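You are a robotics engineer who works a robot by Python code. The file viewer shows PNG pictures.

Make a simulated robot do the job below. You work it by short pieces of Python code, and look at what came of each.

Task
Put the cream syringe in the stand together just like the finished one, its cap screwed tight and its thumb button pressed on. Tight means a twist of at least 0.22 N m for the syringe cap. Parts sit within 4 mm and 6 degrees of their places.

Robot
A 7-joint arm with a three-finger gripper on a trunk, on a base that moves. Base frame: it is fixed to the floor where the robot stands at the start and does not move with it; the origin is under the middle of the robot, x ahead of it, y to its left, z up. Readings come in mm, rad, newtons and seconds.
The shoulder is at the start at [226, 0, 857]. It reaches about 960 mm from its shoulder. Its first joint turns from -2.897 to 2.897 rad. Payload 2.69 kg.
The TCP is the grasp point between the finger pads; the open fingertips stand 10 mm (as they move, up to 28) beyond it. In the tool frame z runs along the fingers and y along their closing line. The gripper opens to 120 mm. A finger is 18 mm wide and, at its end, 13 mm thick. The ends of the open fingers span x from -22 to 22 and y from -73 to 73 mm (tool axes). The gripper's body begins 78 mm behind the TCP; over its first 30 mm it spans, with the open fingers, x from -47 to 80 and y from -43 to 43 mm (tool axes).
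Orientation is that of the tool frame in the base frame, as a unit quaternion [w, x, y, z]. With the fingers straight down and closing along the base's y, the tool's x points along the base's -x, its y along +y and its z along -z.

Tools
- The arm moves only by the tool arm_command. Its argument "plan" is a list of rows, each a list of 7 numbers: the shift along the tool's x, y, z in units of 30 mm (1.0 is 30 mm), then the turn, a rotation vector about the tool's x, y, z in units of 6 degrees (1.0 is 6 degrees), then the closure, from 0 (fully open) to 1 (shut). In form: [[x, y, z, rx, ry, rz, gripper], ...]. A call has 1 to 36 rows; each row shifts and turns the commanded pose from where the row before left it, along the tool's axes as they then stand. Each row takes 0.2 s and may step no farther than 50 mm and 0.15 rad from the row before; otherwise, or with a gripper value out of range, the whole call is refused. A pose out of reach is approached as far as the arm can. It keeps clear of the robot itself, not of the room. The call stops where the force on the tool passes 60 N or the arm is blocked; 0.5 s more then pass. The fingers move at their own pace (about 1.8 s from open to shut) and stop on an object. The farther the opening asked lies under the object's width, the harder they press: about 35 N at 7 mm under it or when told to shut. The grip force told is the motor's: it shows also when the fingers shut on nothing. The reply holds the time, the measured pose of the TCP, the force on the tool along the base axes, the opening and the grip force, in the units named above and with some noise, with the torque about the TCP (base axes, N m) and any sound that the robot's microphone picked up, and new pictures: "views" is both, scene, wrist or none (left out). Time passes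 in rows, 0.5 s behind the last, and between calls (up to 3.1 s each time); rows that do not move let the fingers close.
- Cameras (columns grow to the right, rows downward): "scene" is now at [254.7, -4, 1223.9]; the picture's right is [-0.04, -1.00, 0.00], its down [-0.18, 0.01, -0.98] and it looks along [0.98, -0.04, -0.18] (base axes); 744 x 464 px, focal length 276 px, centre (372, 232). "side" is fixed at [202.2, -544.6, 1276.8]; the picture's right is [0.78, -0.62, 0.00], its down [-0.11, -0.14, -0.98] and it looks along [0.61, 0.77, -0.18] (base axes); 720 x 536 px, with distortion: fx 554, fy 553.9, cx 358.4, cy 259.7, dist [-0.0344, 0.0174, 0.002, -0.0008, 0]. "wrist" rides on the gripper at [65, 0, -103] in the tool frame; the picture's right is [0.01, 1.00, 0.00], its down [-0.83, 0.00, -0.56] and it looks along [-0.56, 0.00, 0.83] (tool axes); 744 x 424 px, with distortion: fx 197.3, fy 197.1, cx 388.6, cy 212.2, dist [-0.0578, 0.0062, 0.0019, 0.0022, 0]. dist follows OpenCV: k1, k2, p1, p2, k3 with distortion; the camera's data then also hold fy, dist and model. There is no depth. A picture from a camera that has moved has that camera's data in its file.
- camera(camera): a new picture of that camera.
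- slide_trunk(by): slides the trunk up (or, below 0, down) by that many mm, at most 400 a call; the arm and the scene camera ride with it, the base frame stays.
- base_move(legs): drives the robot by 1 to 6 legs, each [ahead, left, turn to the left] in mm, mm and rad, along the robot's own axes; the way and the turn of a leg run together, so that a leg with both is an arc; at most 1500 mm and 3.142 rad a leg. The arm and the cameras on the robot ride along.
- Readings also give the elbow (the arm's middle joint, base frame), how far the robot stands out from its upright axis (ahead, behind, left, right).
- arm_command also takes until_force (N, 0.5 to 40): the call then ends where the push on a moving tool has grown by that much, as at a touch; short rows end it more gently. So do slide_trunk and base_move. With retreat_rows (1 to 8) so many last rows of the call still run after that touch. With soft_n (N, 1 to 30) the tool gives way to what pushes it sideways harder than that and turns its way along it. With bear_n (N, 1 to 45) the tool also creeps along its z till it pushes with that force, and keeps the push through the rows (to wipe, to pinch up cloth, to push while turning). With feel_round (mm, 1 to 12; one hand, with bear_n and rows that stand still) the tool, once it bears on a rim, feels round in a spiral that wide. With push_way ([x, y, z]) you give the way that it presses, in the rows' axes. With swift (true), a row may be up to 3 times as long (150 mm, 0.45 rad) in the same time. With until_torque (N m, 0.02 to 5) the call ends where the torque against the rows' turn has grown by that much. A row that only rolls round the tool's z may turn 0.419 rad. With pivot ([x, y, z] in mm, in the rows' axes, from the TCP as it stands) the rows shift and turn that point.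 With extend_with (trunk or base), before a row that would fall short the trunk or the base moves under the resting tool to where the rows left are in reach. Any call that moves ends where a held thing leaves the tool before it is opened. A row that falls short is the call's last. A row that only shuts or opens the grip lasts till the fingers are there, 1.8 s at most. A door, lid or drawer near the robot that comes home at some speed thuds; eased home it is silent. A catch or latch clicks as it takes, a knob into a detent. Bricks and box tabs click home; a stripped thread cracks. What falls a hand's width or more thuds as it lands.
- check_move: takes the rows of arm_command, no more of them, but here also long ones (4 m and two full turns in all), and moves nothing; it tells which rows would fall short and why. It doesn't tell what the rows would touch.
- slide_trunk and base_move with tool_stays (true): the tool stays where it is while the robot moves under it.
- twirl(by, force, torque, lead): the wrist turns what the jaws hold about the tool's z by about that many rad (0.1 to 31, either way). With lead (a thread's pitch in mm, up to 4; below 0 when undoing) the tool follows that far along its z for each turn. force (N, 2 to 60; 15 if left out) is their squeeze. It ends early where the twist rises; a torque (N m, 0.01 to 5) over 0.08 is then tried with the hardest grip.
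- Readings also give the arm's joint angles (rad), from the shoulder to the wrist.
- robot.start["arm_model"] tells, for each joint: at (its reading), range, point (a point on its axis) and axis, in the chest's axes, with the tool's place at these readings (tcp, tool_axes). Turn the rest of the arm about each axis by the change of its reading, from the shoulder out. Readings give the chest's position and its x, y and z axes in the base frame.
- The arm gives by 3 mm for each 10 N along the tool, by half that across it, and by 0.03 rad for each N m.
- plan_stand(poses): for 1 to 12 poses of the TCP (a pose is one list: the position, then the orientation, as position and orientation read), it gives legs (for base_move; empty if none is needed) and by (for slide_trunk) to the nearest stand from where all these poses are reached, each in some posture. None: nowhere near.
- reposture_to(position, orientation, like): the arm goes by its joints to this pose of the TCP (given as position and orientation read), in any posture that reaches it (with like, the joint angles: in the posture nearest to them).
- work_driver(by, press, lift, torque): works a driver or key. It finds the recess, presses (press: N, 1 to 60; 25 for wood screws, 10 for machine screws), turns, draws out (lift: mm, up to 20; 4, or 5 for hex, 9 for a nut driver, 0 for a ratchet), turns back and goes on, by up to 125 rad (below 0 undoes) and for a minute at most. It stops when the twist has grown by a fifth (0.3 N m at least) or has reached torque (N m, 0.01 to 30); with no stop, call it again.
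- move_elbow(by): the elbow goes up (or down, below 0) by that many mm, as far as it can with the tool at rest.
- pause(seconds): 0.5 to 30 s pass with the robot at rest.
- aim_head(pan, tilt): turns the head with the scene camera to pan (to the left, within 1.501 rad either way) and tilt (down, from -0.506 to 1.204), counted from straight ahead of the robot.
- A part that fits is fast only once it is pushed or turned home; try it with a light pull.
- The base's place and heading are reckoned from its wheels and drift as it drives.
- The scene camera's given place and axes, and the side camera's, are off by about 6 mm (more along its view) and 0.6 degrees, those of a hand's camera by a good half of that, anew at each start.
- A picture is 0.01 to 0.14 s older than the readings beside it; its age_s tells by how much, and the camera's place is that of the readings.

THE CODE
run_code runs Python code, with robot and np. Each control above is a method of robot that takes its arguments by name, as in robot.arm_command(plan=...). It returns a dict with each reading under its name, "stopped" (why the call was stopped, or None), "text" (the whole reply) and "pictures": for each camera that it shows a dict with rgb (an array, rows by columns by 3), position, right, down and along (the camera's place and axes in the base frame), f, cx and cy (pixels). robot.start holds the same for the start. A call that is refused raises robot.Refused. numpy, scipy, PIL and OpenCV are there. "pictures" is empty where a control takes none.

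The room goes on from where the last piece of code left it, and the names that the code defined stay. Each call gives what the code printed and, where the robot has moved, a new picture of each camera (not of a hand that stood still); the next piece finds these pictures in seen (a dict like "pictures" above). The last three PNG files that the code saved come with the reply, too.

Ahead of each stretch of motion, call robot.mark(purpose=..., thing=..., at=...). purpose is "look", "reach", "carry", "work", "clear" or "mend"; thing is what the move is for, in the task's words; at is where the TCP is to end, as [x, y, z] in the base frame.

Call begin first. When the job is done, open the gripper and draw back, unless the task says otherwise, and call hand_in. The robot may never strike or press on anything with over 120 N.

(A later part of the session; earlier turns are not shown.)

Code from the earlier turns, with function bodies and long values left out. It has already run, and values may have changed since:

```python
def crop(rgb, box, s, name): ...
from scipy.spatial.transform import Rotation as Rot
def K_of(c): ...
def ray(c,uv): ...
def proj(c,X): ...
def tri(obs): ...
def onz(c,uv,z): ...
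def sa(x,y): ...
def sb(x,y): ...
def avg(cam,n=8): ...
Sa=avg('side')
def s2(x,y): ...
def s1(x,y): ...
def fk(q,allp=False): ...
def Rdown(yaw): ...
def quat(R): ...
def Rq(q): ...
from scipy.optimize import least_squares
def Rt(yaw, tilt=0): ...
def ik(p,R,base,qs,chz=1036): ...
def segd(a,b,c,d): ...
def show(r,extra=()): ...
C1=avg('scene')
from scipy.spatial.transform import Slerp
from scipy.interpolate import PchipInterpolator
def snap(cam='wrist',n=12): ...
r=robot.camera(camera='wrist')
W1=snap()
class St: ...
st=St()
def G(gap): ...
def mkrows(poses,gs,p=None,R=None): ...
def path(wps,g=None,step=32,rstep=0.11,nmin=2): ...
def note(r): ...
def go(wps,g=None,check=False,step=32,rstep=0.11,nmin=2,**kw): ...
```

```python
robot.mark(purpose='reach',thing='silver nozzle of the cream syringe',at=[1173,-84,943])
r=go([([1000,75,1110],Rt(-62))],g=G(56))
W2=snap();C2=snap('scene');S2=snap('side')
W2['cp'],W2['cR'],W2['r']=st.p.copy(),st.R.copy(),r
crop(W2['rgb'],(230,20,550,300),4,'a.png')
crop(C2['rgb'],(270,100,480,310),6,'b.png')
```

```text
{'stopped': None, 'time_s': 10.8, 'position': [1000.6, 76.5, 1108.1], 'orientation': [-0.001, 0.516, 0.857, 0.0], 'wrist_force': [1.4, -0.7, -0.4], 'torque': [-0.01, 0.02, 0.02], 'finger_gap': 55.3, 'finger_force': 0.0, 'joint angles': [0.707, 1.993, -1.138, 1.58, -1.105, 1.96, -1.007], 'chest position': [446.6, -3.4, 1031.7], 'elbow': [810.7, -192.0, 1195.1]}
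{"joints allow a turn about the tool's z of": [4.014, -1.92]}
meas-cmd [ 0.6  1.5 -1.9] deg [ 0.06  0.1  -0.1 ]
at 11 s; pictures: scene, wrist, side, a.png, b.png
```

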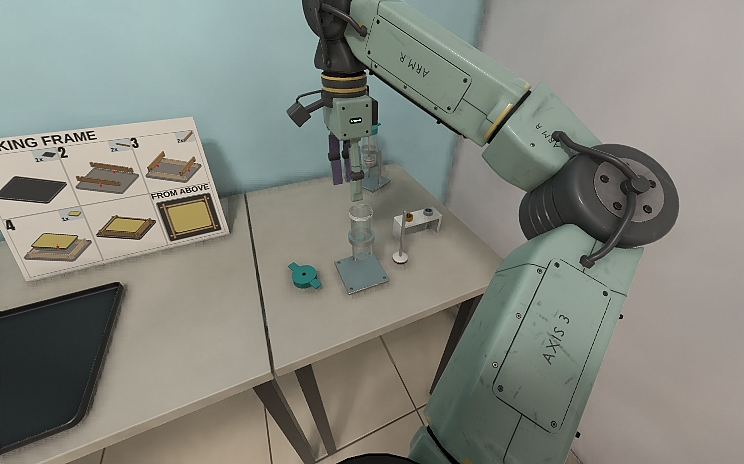

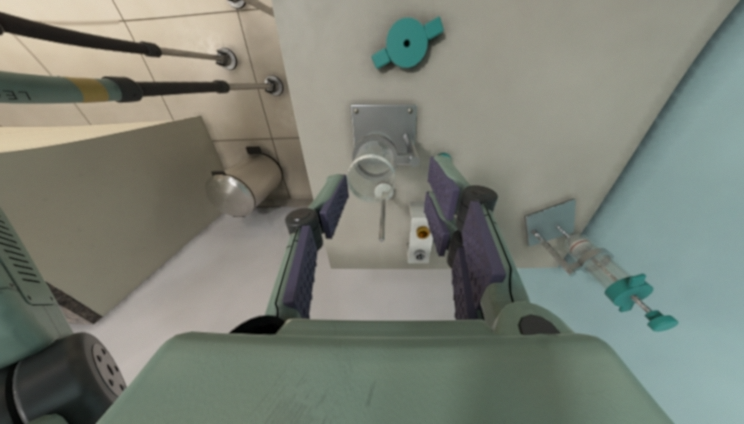

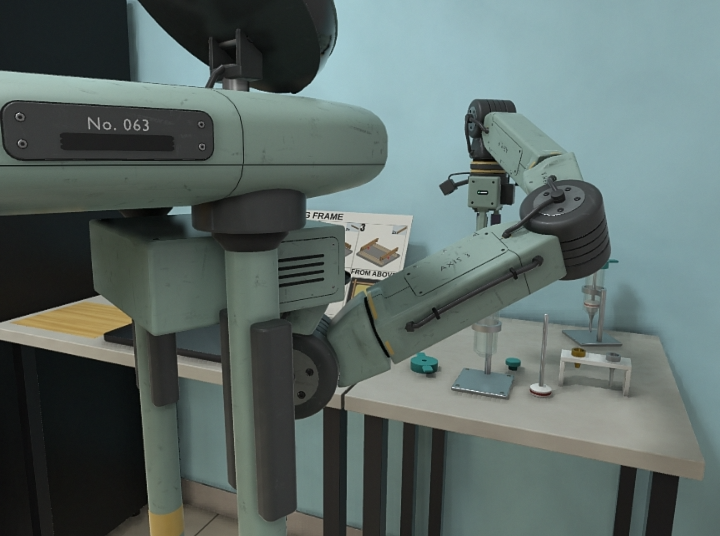

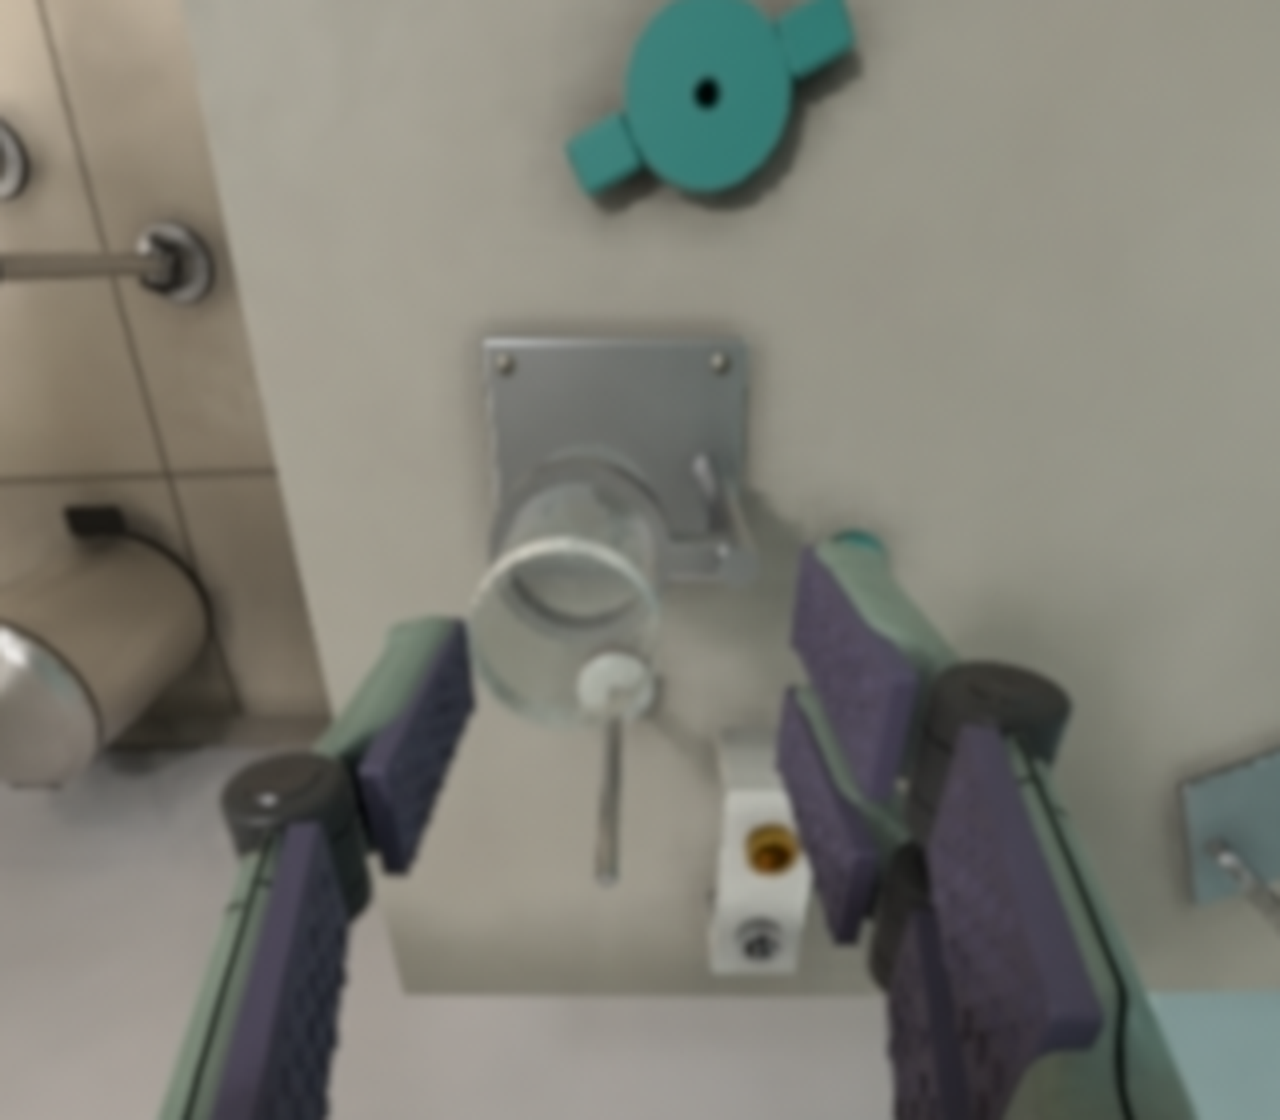

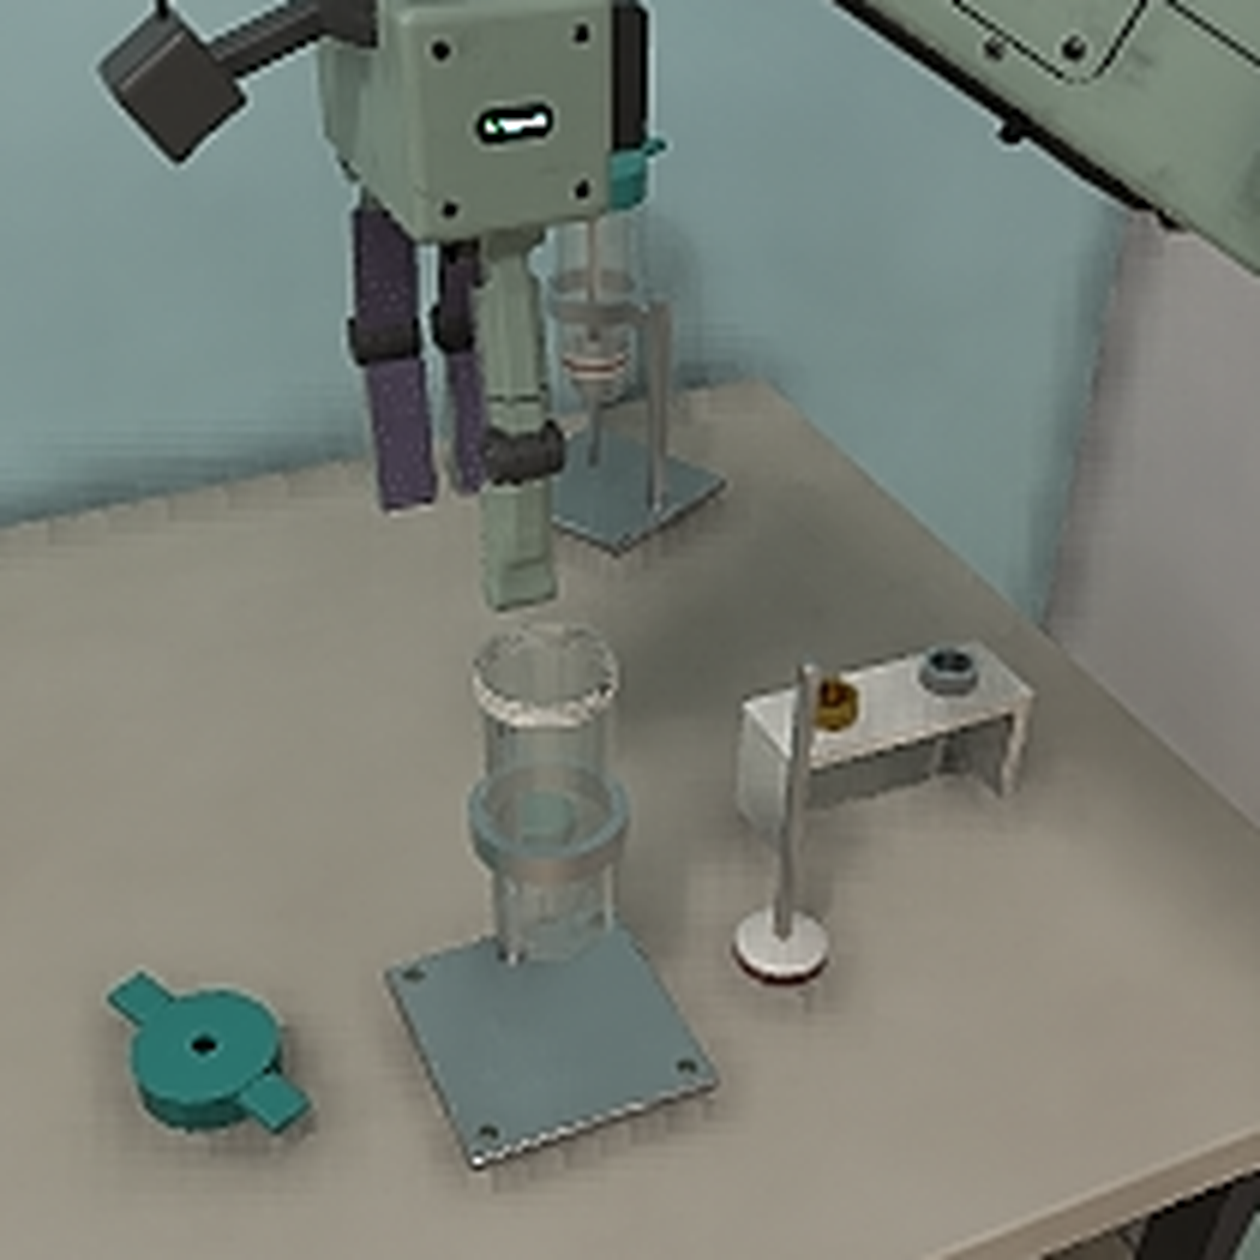

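```python
def un(box,s):
    return lambda x,y:(box[0]+(x+.5)/s-.5,box[1]+(y+.5)/s-.5)
CAM={'W1':W1,'W2':W2,'C2':C2,'S':Sa};KIND={'W1':'w','W2':'w','C2':'c','S':'s'}
OBS=[]
def add(cam,f,d,sig):
    for k,uv in d.items(): OBS.append((cam,k,np.array(f(*uv)),sig))
add('W2',un((230,20),4),{'cap':(706,93),'s1':(504,363),'s4':(720,363),'p1':(485,342),'p4':(744,342),'rod':(607,877),'gold':(771,855),'silver':(759,945),'wA':(566,151),'wB':(591,197),'wC':(855,42),'piston':(614,688),'FR':(405,993)},0.5)
add('C2',un((270,100),6),{'cap':(204,1044),'s1':(487,1131),'s2':(686,1066),'s4':(413,973),'p1':(475,1160),'p2':(717,1078),'p4':(386,971),'rod':(809,667),'gold':(833,694),'silver':(950,662),'wA':(280,1130),'wB':(310,1102),'wC':(141,972),'wD':(108,995),'piston':(781,940),'button':(546,811),'r2':(1034,690),'r3':(978,641),'r4':(744,704)},0.4)
add('S',s2,{'cap':(195,683),'s1':(459,882),'s2':(815,941),'s3':(871,805),'s4':(538,752),'p1':(410,900),'p2':(865,968),'p4':(512,743),'rod':(1167,319),'button':(905,683),'piston':(1128,893),'wA':(192,768),'wB':(263,763),'wC':(196,621),'wD':(130,624)},0.4)
add('S',s1,{'gold':(231,961),'silver':(509,997),'r2':(652,1090),'r3':(643,1027),'r4':(97,958)},0.4)
add('W1',un((170,140),3),{'cap':(461,273),'button':(381,379),'s4':(401,308)},0.5)
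add('W1',un((170,140),3),{'FL':(420,37)},1.0)
add('C2',lambda x,y:(x,y),{'FR':(519,274),'FL':(272.5,372)},1.0)
add('S',lambda x,y:(x,y),{'FR':(705,463),'FL':(343,396)},1.0)
def corr(c,e):
    c2=dict(c);A=np.stack([c['right'],c['down'],c['along']],1)
    U,_,Vt=np.linalg.svd(A);A=U@Vt
    c2['position']=np.array(c['position'])+A@e[:3];B=A@Rot.from_rotvec(np.radians(e[3:6])).as_matrix()
    c2['right'],c2['down'],c2['along']=B.T;return c2
CIRC=[]  # (cam, name, pts, sigma); circles horizontal: x,y,z,r
C0s={}
def circres(c,par,pts):
    t=np.linspace(0,2*np.pi,121)
    uv=proj(c,np.stack([par[0]+par[3]*np.cos(t),par[1]+par[3]*np.sin(t),par[2]+0*t],1))
    m=(uv[1:]+uv[:-1])/2;d=uv[1:]-uv[:-1];d/=np.linalg.norm(d,axis=1)[:,None]
    i=np.linalg.norm(pts[:,None]-m[None],axis=2).argmin(1);w=pts-m[i]
    return w[:,0]*d[i,1]-w[:,1]*d[i,0]
def BA(verbose=True):
    global LM,CC,EX,CI
    names=sorted({o[1] for o in OBS if sum(p[1]==o[1] for p in OBS)>1});cams=list(CAM);cn=sorted({c[1] for c in CIRC})
    X0=[tri([(CAM[o[0]],o[2]) for o in OBS if o[1]==n])[0] for n in names]
    pri={'w':[2.5,2.5,3.5,.3,.3,.3],'c':[5,5,8,.5,.5,.5],'s':[10,10,12,.8,.8,.8]}
    def unpack(x):
        ex={k:x[6*i:6*i+6] for i,k in enumerate('wcs')};o=18
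        sh={k:x[o+6*i:o+6*i+6] for i,k in enumerate(cams)};o+=6*len(cams)
        lm={k:x[o+3*i:o+3*i+3] for i,k in enumerate(names)};o+=3*len(names)
        ci={k:x[o+4*i:o+4*i+4] for i,k in enumerate(cn)}
        return ex,sh,lm,ci
    def f(x,pr=False):
        ex,sh,lm,ci=unpack(x);res=[ex[k]/pri[k] for k in 'wcs']+[sh[k]/[.6,.6,.6,.08,.08,.08] for k in cams]
        for k in cams:
            c=corr(CAM[k],ex[KIND[k]]+sh[k]);ob=[o for o in OBS if o[0]==k and o[1] in lm]
            if ob:
                e=proj(c,[lm[o[1]] for o in ob])-np.array([o[2] for o in ob]);res.append((e/np.array([o[3] for o in ob])[:,None]).ravel())
                if pr: print(k,'rms',np.sqrt((e**2).mean()).round(2),[(o[1],ee.round(1)) for o,ee in zip(ob,e) if np.linalg.norm(ee)>1])
            for cc in CIRC:
                if cc[0]==k:
                    e=circres(c,ci[cc[1]],cc[2]);res.append(e/cc[3])
                    if pr: print('  circ',k,cc[1],np.sqrt((e**2).mean()).round(2))
        return np.concatenate(res)
    x0=np.r_[np.zeros(18+6*len(cams)),np.ravel(X0),np.ravel([C0s[k] for k in cn])]
    s=least_squares(f,x0,loss='soft_l1',f_scale=1.5,x_scale='jac',max_nfev=30)
    EX,sh,LM,CI=unpack(s.x);sd=unpack(np.sqrt(np.diag(np.linalg.inv(s.jac.T@s.jac))))
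    CC={k:corr(CAM[k],EX[KIND[k]]+sh[k]) for k in cams}
    if verbose:
        f(s.x,True)
        for k in EX: print(k,EX[k].round(2),sd[0][k].round(2))
        for k in LM: print(k,LM[k].round(1),sd[2][k].round(1))
        for k in CI: print(k,CI[k].round(1),sd[3][k].round(1))
BA()
crop(W2['rgb'],(335,120,425,215),12,'a.png')
crop(C2['rgb'],(335,190,385,270),14,'b.png')
crop(W2['rgb'],(510,185,690,340),7,'c.png')
```

```text
W1 rms 0.3 []
W2 rms 0.21 []
C2 rms 0.35 [('p2', array([ 0.4, -0.9])), ('FR', array([-0.4, -1.1])), ('FL', array([ 0.5, -1. ]))]
S rms 0.27 []
w [-0.09  0.11  0.68 -0.31  0.03 -0.13] [2.37 2.09 2.9  0.26 0.23 0.25]
c [ 4.04 -3.97  4.22 -0.21  0.49  0.12] [3.5  3.73 3.38 0.33 0.33 0.28]
s [ 6.05  3.07  1.94  0.03  0.2  -0.43] [5.9  6.59 7.73 0.35 0.34 0.36]
FL [764.2 184.9 860.6] [2.6 2.4 4.9]
FR [1028.5 -307.   861.2] [3.5 3.8 5.2]
button [1105.5   73.2  882.5] [4.  2.4 4.8]
cap [966.2 183.8 881.8] [2.8 2.3 4.5]
gold [1136.   -46.5  930.9] [3.8 2.5 4.5]
p1 [930.4  78.5 870. ] [2.5 1.9 4.5]
p2 [979.2  -7.1 869.5] [3.5 2.3 4.7]
p4 [1018.9  126.   871.1] [3.1 2.2 4.7]
piston [1044.   -29.8  877.4] [3.2 2.2 4.7]
r2 [1160.4 -134.3  920.5] [4.5 3.  4.8]
r3 [1198.2 -114.1  920. ] [4.9 3.  5. ]
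r4 [1141.3   -9.8  920. ] [4.3 2.6 4.7]
rod [1045.   -29.7 1010.4] [2.9 2.3 3.8]
s1 [940.9  75.  872.8] [2.5 1.9 4.5]
s2 [979.4   5.5 871.8] [3.  2.1 4.6]
s4 [1014.9  114.8  873.6] [3.  2.1 4.6]
silver [1164.1  -98.4  930.7] [4.1 2.8 4.6]
wA [931.9 148.1 878.7] [2.5 2.1 4.4]
wB [945.7 140.  879. ] [2.6 2.1 4.5]
wC [1001.5  218.9  880.1] [3.  2.6 4.7]
wD [988.1 228.  879.8] [3.6 3.1 4.9]
at 11 s; pictures: a.png, b.png, c.png
```

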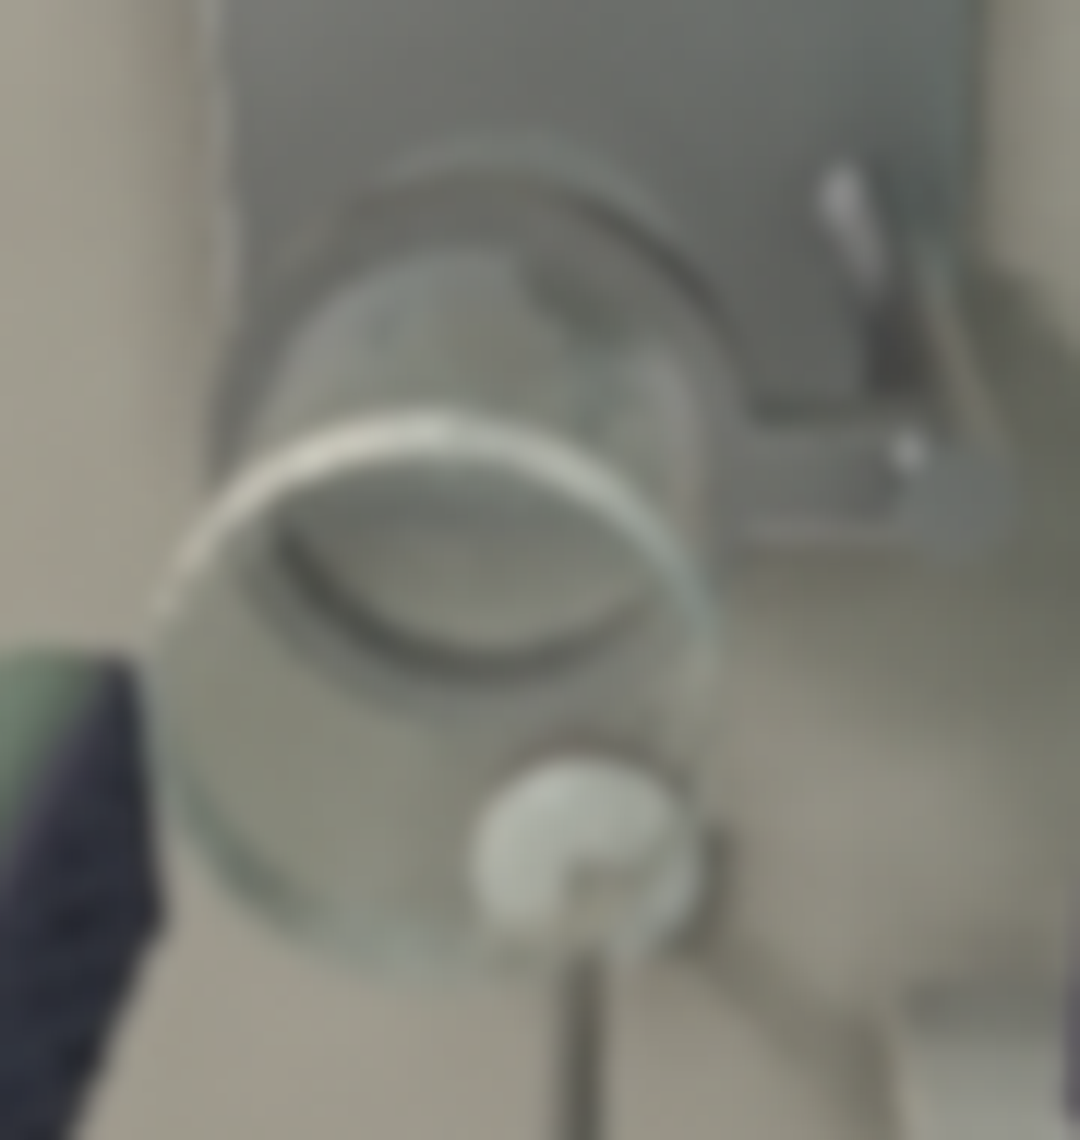

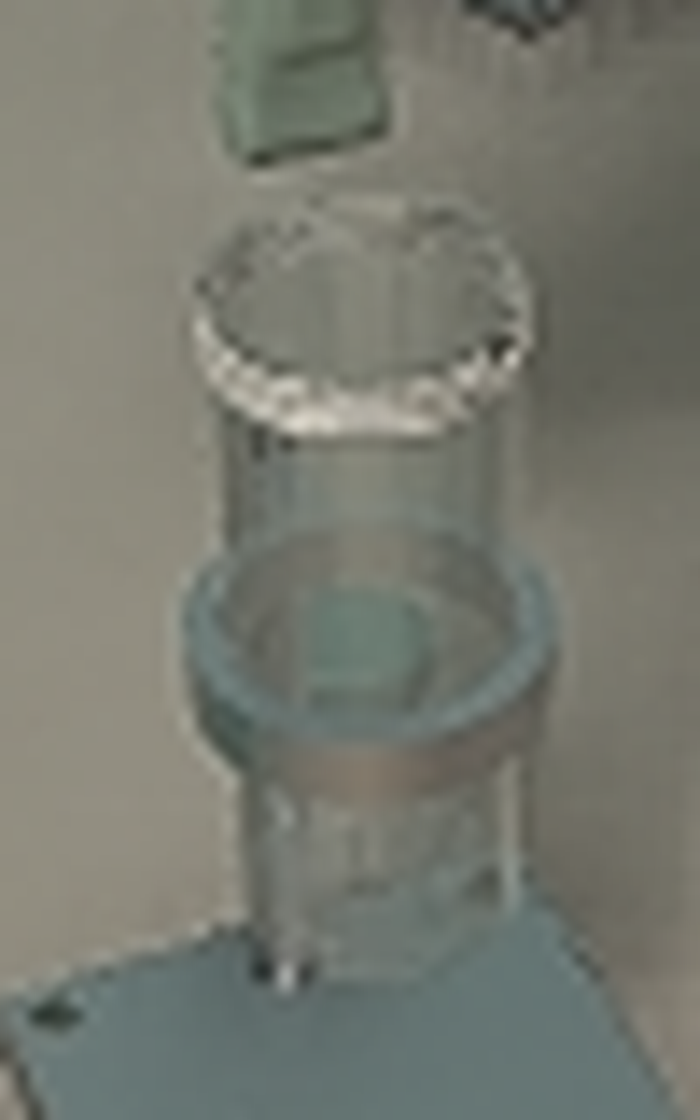

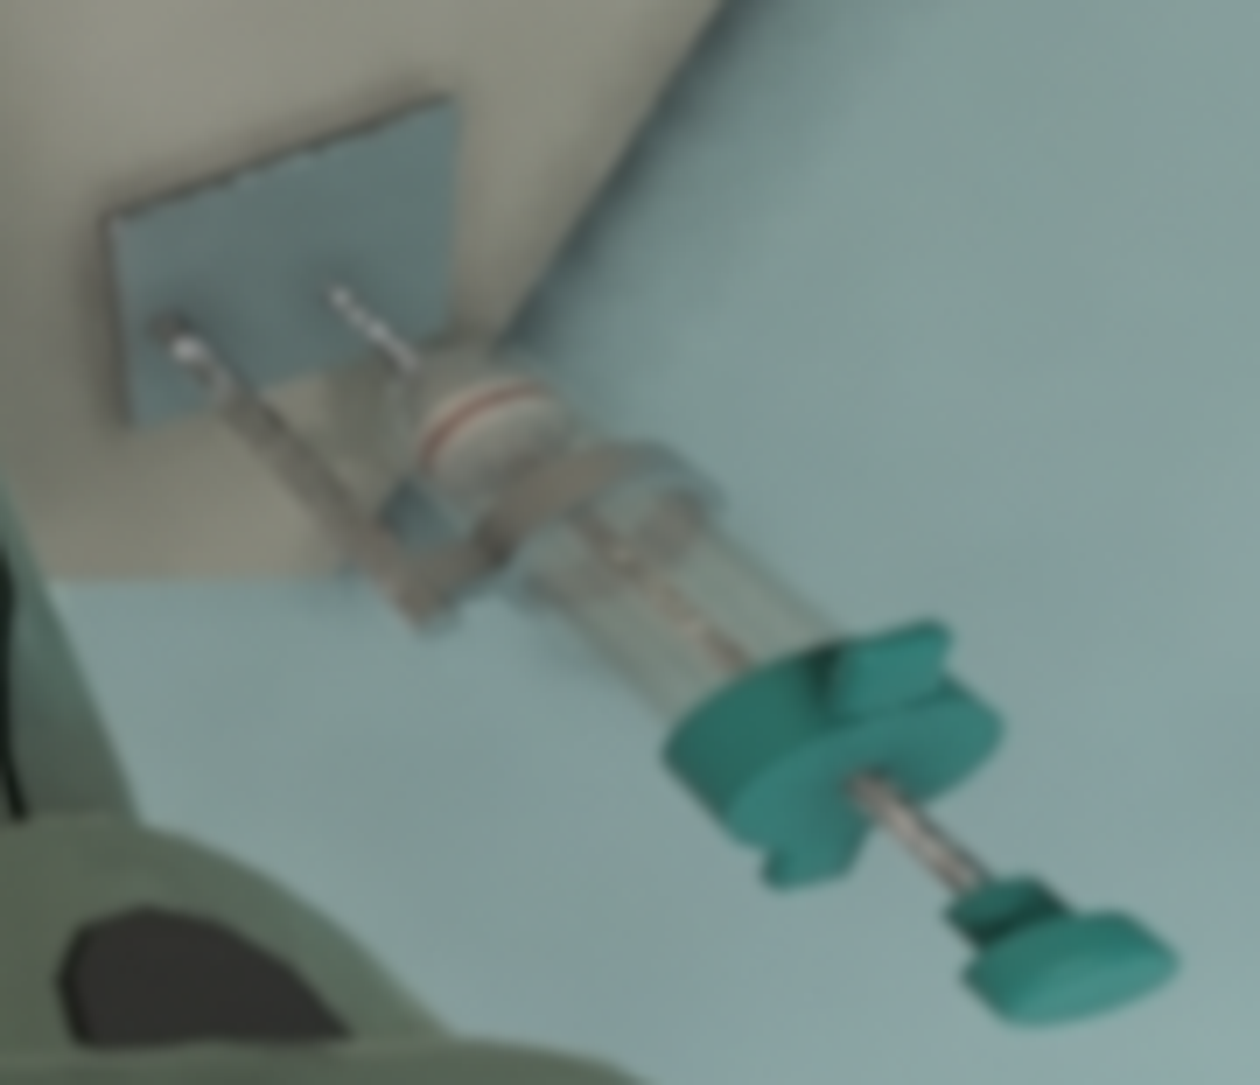

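```python
W1['r']={'position':[704.6,354.6,1176.0],'orientation':[0.001,0.005,1.0,0.0]}
def toolcam(W):
    p=np.array(W['r']['position']);R=Rq(W['r']['orientation']);c=dict(W)
    c['position']=R.T@(W['position']-p)
    for k in ('right','down','along'): c[k]=R.T@W[k]
    return c
for W in (W1,W2):
    c=toolcam(W);print(c['position'],c['right'],c['down'],c['along'])
def rz(box,s): return lambda uv:(np.array(uv)+.5-np.array(box[:2]))*s-.5
tc=toolcam(W1)
print(rz((170,140),3)(proj(tc,[[9,-60,10],[-9,-60,10],[22,60,10],[4,60,10],[-4,60,10],[-22,60,10]])))
tc=toolcam(W2)
print(rz((230,20),4)(proj(tc,[[9,-27.7,25],[-9,-27.7,25],[22,27.7,25],[4,27.7,25],[-4,27.7,25],[-22,27.7,25]])))
def addc(cam,name,f,pts,sig,x0=None):
    CIRC.append((cam,name,np.array([f(*p) for p in pts]),sig))
    if x0 is not None: C0s[name]=np.array(x0,float)
addc('W2','mouth',un((335,120),12),[(430,445),(250,500),(610,515),(160,690),(700,680),(215,860),(410,960),(660,850)],0.7,[988,55,1045,21])
addc('C2','mouth',un((335,190),14),[(360,205),(205,290),(520,290),(360,385),(250,230),(470,230),(250,355),(475,355)],0.6)
addc('S','mouth',s2,[(705,99),(610,122),(800,128),(705,148)],0.6)
addc('C2','ring',un((335,190),14),[(186,630),(557,630),(372,742),(250,712),(495,712),(215,565),(528,565)],0.4,[988,55,985,27])
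addc('S','ring',s2,[(572,375),(815,388),(692,419),(620,409),(770,414)],0.4)
BA()
```

```text
[  64.491   -0.746 -102.629] [ 0.005  1.    -0.001] [-0.833  0.004 -0.554] [-0.554  0.003  0.833]
[  64.346   -0.988 -103.989] [0.005 1.    0.002] [-0.832  0.005 -0.555] [-0.555  0.001  0.832]
[[377.955 141.301]
 [397.314 211.83 ]
 [956.719  85.742]
 [934.136 164.11 ]
 [924.985 195.383]
 [906.166 258.847]]
[[483.984 624.547]
 [493.38  713.531]
 [808.145 553.878]
 [795.972 651.928]
 [791.009 691.445]
 [780.742 772.372]]
W1 rms 0.33 []
W2 rms 0.23 []
  circ W2 mouth 0.33
C2 rms 0.37 [('p2', array([ 0.4, -1. ])), ('FR', array([-0.7, -1. ])), ('FL', array([ 0.6, -1. ]))]
  circ C2 mouth 0.22
  circ C2 ring 0.2
S rms 0.27 []
  circ S mouth 0.34
  circ S ring 0.27
w [-0.05  0.55  0.99 -0.2   0.05 -0.17] [2.36 2.06 2.89 0.22 0.23 0.25]
c [ 2.15 -2.95  4.52 -0.15  0.62 -0.01] [2.98 3.26 3.37 0.29 0.3  0.25]
s [ 6.05  2.19  2.68 -0.07  0.18 -0.5 ] [5.82 6.27 7.58 0.34 0.34 0.3 ]
FL [764.  184.9 859.9] [2.6 2.4 4.8]
FR [1028.8 -306.6  861. ] [3.5 3.8 5.1]
button [1105.5   73.5  881.8] [4.  2.4 4.8]
cap [966.1 184.  880.9] [2.7 2.3 4.4]
gold [1136.   -46.2  930.6] [3.8 2.5 4.4]
p1 [930.3  78.6 869.4] [2.4 1.9 4.4]
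p2 [979.3  -6.8 869. ] [3.5 2.3 4.6]
p4 [1018.9  126.2  870.4] [3.  2.2 4.6]
piston [1044.   -29.6  877.1] [3.2 2.2 4.6]
r2 [1160.4 -133.9  920.4] [4.5 3.  4.7]
r3 [1198.3 -113.7  919.9] [4.9 3.  4.8]
r4 [1141.4   -9.4  919.5] [4.3 2.6 4.6]
rod [1044.9  -29.3 1010.1] [2.9 2.2 3.7]
s1 [940.9  75.2 872.3] [2.5 1.9 4.4]
s2 [979.5   5.7 871.3] [2.9 2.1 4.5]
s4 [1014.9  114.9  872.9] [3.  2.1 4.6]
silver [1164.1  -98.   930.5] [4.1 2.8 4.5]
wA [931.7 148.3 877.9] [2.5 2.1 4.4]
wB [945.6 140.1 878.2] [2.6 2.1 4.4]
wC [1001.5  219.3  879.1] [3.  2.6 4.6]
wD [988.  228.2 878.8] [3.6 3.1 4.8]
mouth [ 990.6   56.9 1044.4   21.2] [2.5 1.9 3.4 0.3]
ring [992.8  56.9 983.9  26.7] [2.8 2.  3.8 0.4]
at 11 s; pictures: none, as the robot has not moved
```

```python
def shot(name,r):
    W=snap();W['cp'],W['cR'],W['r']=st.p.copy(),st.R.copy(),{k:r[k] for k in r if k!='pictures'}
    CAM[name]=W;KIND[name]='w';return W
r=go([([1095,-25,1075],Rt(-62)),([1164,-98,990],Rt(-62))],g=G(44))
W3=shot('W3',r);C3=snap('scene');S3=snap('side')
crop(W3['rgb'],(310,60,470,260),6,'a.png')
crop(C3['rgb'],(380,140,480,270),9,'b.png')
crop(S3['rgb'],(540,280,660,410),9,'c.png')
```

```text
{'stopped': None, 'time_s': 13.4, 'position': [1163.8, -97.1, 987.1], 'orientation': [-0.003, 0.515, 0.857, 0.0], 'wrist_force': [-1.1, 1.0, 0.3], 'torque': [0.03, 0.01, 0.01], 'finger_gap': 43.7, 'finger_force': 0.0, 'joint angles': [0.703, 1.831, -1.426, 1.082, -1.398, 1.822, -1.649], 'chest position': [446.7, -3.4, 1031.4], 'elbow': [831.9, -203.6, 1131.8]}
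{"joints allow a turn about the tool's z of": [4.712, -1.222]}
meas-cmd [-0.2  0.9 -2.9] deg [ 0.18  0.29 -0.01]
at 13 s; pictures: scene, wrist, side, a.png, b.png, c.png
```

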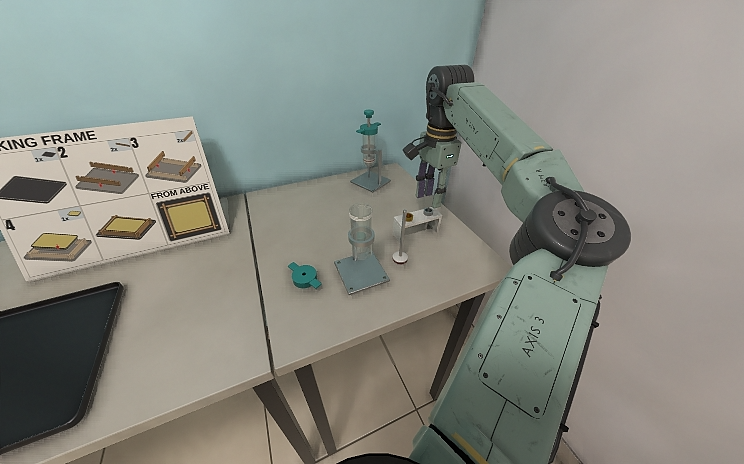

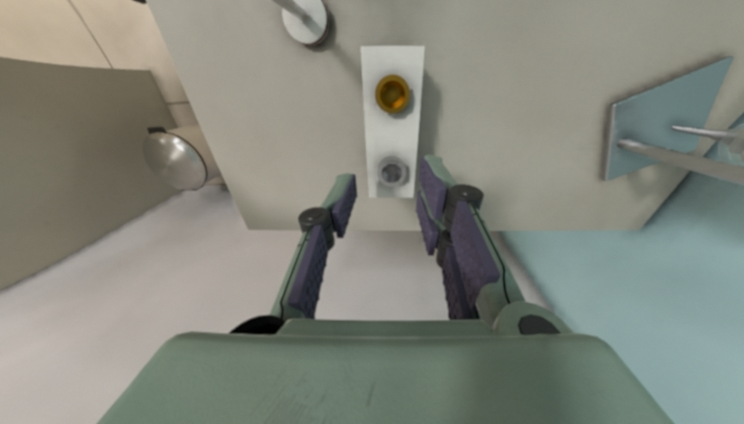

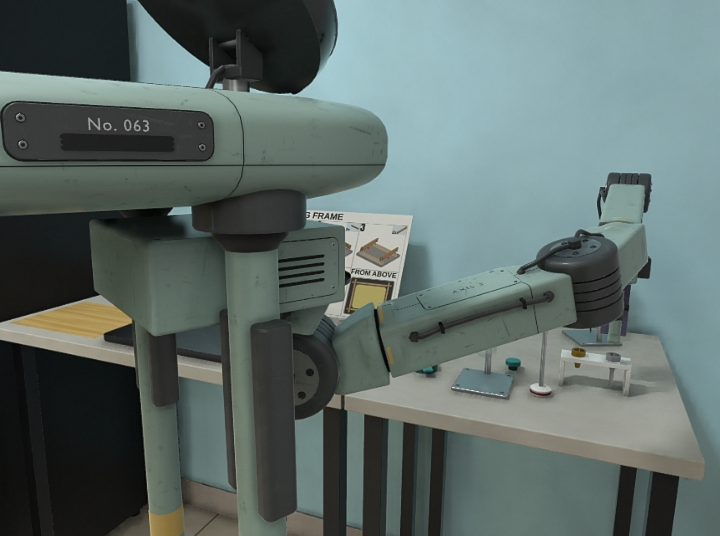

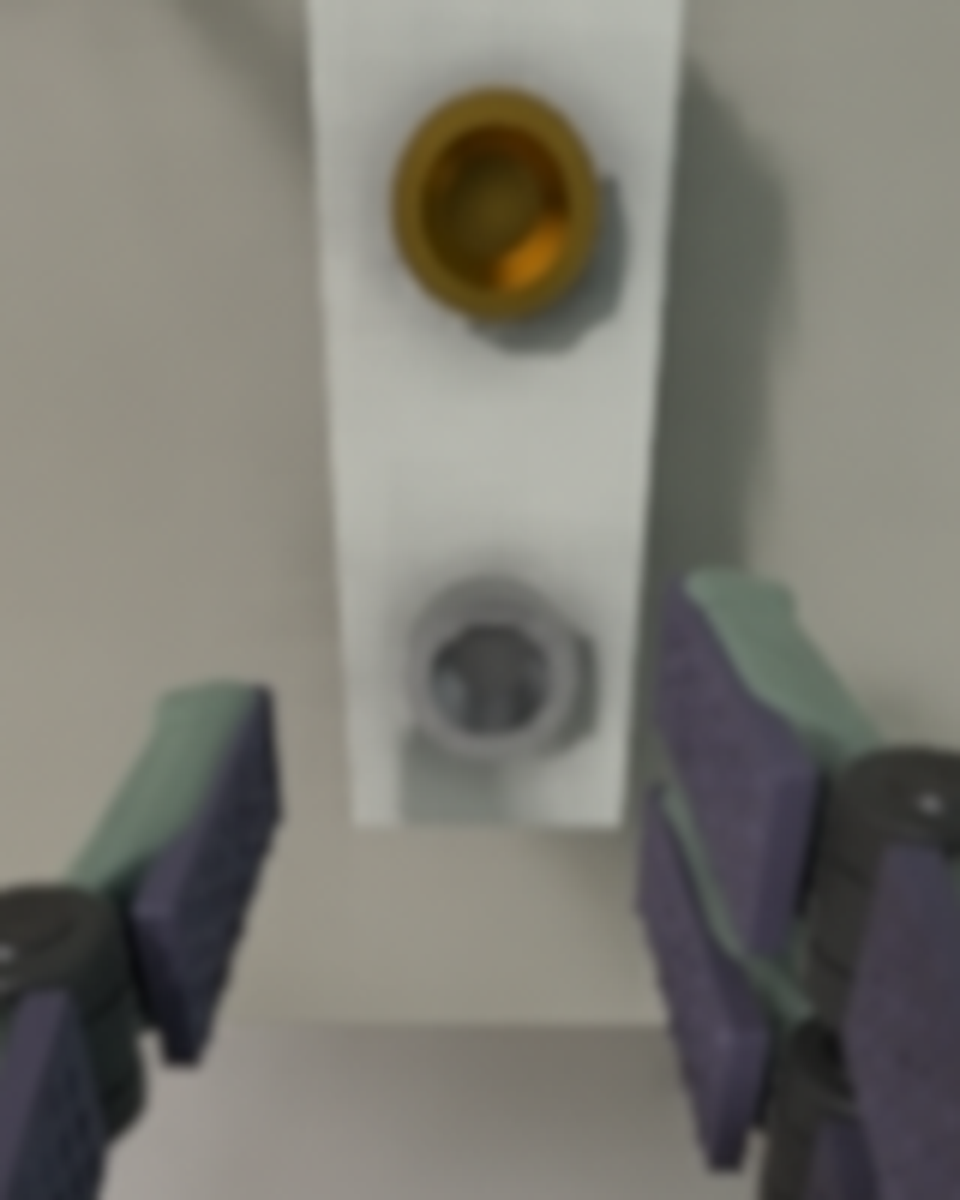

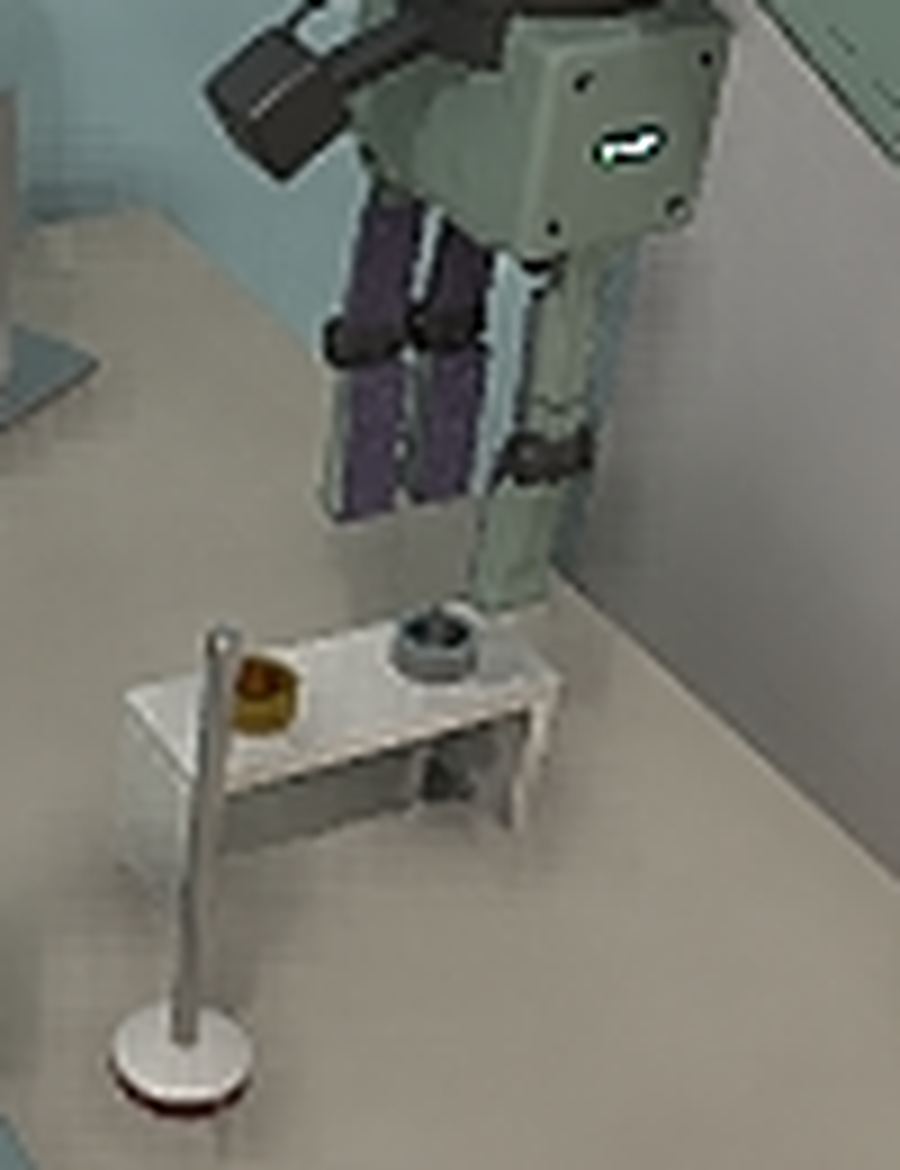

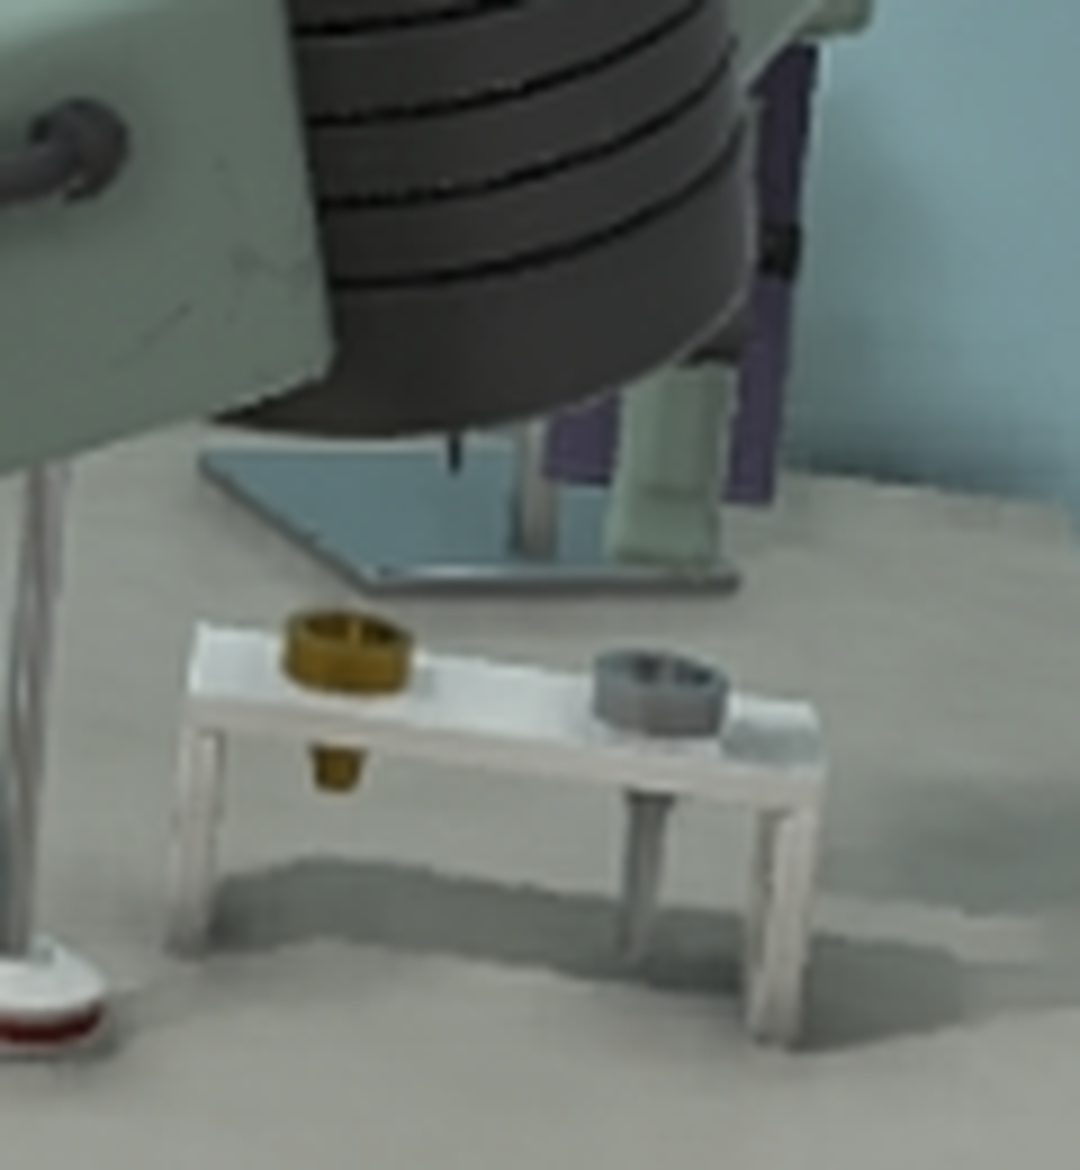

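```python
I=lambda x,y:(x,y)
add('W3',un((310,60),6),{'gold':(496,207),'silver':(489,679),'r2':(355,826),'r3':(623,828),'FA3':(672,582),'FB3':(637,910)},0.4)
add('W3',I,{'r4':(424.5,45.5),'r1':(360.5,45.5),'FR':(247,229),'piston':(304.5,19.5)},0.8)
add('S',s1,{'r1':(88,1018)},0.5)
add('W2',un((230,20),4),{'r2':(712,971),'r3':(795,972),'r1':(727,792)},0.5)
add('C2',un((380,140),9),{'FA3':(343,520),'FB3':(467,496)},0.4)
add('S',un((540,280),9),{'FA3':(546,480),'FB3':(773,503)},0.4)
BA()
p=np.array(W3['r']['position']);R=Rq(W3['r']['orientation'])
for k in ('FA3','FB3','silver','r2','r3'): print(k,R.T@(LM[k]-p))
# nozzle length
def onvert(c,uv,xy):
    o,v=ray(c,uv);t=(np.array(xy)-o[:2])@v[:2]/(v[:2]@v[:2]);return o+t*v
print('tip',onvert(CC['S'],un((540,280),9)(630,962),LM['silver'][:2]))
crop(C3['rgb'],(340,100,400,200),12,'a.png')
```

```text
W1 rms 0.44 [('FL', array([ 0.2, -1. ]))]
W2 rms 0.31 []
  circ W2 mouth 0.33
C2 rms 0.38 [('p2', array([ 0.4, -1. ])), ('FR', array([-0.6, -0.8])), ('FL', array([ 0.8, -1.1]))]
  circ C2 mouth 0.19
  circ C2 ring 0.19
S rms 0.28 []
  circ S mouth 0.33
  circ S ring 0.29
W3 rms 0.57 [('piston', array([-0.2, -2.4]))]
w [ 0.82 -0.02  0.1  -0.29  0.21 -0.23] [2.12 1.98 2.77 0.18 0.18 0.22]
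c [ 1.43 -2.1   2.01  0.01  0.65 -0.17] [2.73 3.17 2.83 0.27 0.25 0.21]
s [ 6.86  4.09 -3.17 -0.01  0.06 -0.79] [5.15 6.17 4.24 0.33 0.3  0.25]
FA3 [1173.4  -67.   962.1] [2.2 2.1 3.3]
FB3 [1193.3 -105.1  962.8] [2.3 2.2 3.3]
FL [764.4 185.8 857.1] [2.6 2.2 3.9]
FR [1030.6 -308.5  860.9] [2.3 2.3 3.5]
button [1108.3   74.5  880.9] [2.8 2.1 3.5]
cap [967.6 185.3 879.2] [2.2 1.9 3.3]
gold [1139.4  -45.4  930.2] [2.1 2.  3.3]
p1 [931.9  79.1 867.6] [2.  1.7 3.2]
p2 [981.5  -6.9 867.6] [3.1 2.1 3.4]
p4 [1021.   127.2  868.9] [2.2 1.9 3.4]
piston [1047.9  -30.1  874.6] [2.  1.9 3.3]
r1 [1105.8  -29.8  919.6] [2.1 1.9 3.3]
r2 [1162.7 -134.6  920.8] [2.1 2.1 3.3]
r3 [1201.8 -114.   920.3] [2.3 2.2 3.4]
r4 [1144.4   -8.7  919.3] [2.2 2.  3.3]
rod [1047.1  -28.9 1010. ] [2.1 1.9 3. ]
s1 [942.6  75.7 870.5] [2.1 1.7 3.3]
s2 [981.5   5.7 870. ] [2.4 1.9 3.3]
s4 [1017.   115.9  871.4] [2.2 1.9 3.3]
silver [1167.7  -98.1  930.4] [2.2 2.1 3.3]
wA [933.1 149.3 876.1] [2.1 1.8 3.3]
wB [947.1 141.1 876.5] [2.1 1.8 3.3]
wC [1003.2  221.   877.4] [2.3 2.1 3.5]
wD [989.7 229.9 877. ] [3.  2.6 3.7]
mouth [ 992.2   57.7 1044.2   21.3] [2.  1.8 2.9 0.3]
ring [994.6  57.6 983.2  26.9] [2.2 1.8 3.1 0.3]
FA3 [21.903 22.678 24.994]
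FB3 [-21.033  22.337  24.096]
silver [-2.958  3.129 56.67 ]
r2 [-32.98  -18.369  66.167]
r3 [-33.127  25.866  66.554]
tip [1167.522  -97.776  867.921]
at 13 s; pictures: a.png
```

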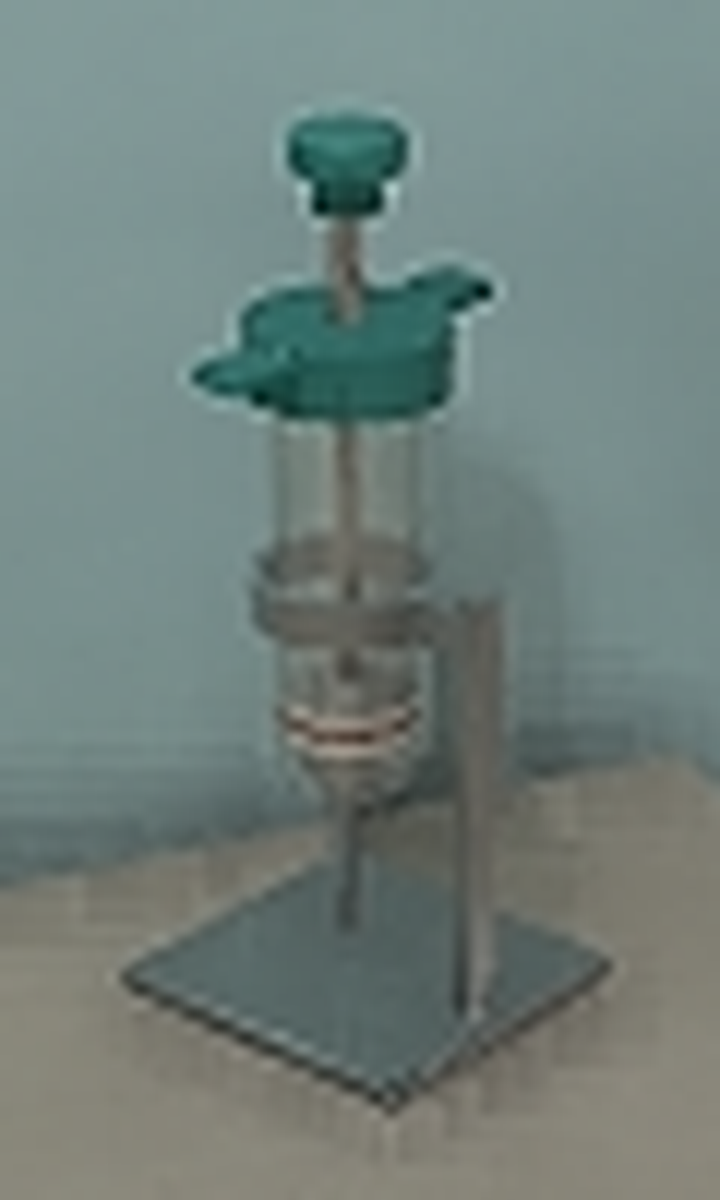

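```python
def grip(gap,n=1,**kw):
    g=G(gap);r=robot.arm_command(plan=[[0,0,0,0,0,0,g]]*n,**kw);st.g=g;note(r);return r
tgt=st.p+st.R@np.array([-3.3,2.8,37.6])
r=go([(tgt,st.R)],g=G(38),step=14)
W4=shot('W4',r);C4=snap('scene');S4=snap('side')
crop(W4['rgb'],(310,80,470,280),6,'a.png')
crop(S4['rgb'],(560,310,660,410),10,'c.png')
```

```text
{'stopped': None, 'time_s': 14.6, 'position': [1168.3, -99.8, 949.5], 'orientation': [0.001, 0.515, 0.857, 0.002], 'wrist_force': [0.1, 0.5, 0.9], 'torque': [-0.03, -0.01, -0.03], 'finger_gap': 37.5, 'finger_force': 0.0, 'joint angles': [0.721, 1.78, -1.452, 1.127, -1.429, 1.761, -1.635], 'chest position': [446.6, -3.4, 1031.4], 'elbow': [832.8, -212.6, 1112.8]}
{"joints allow a turn about the tool's z of": [4.712, -1.222]}
meas-cmd [ 0.3 -0.2 -2.9] deg [ 0.14 -0.22 -0.01]
at 15 s; pictures: scene, wrist, side, a.png, c.png
```

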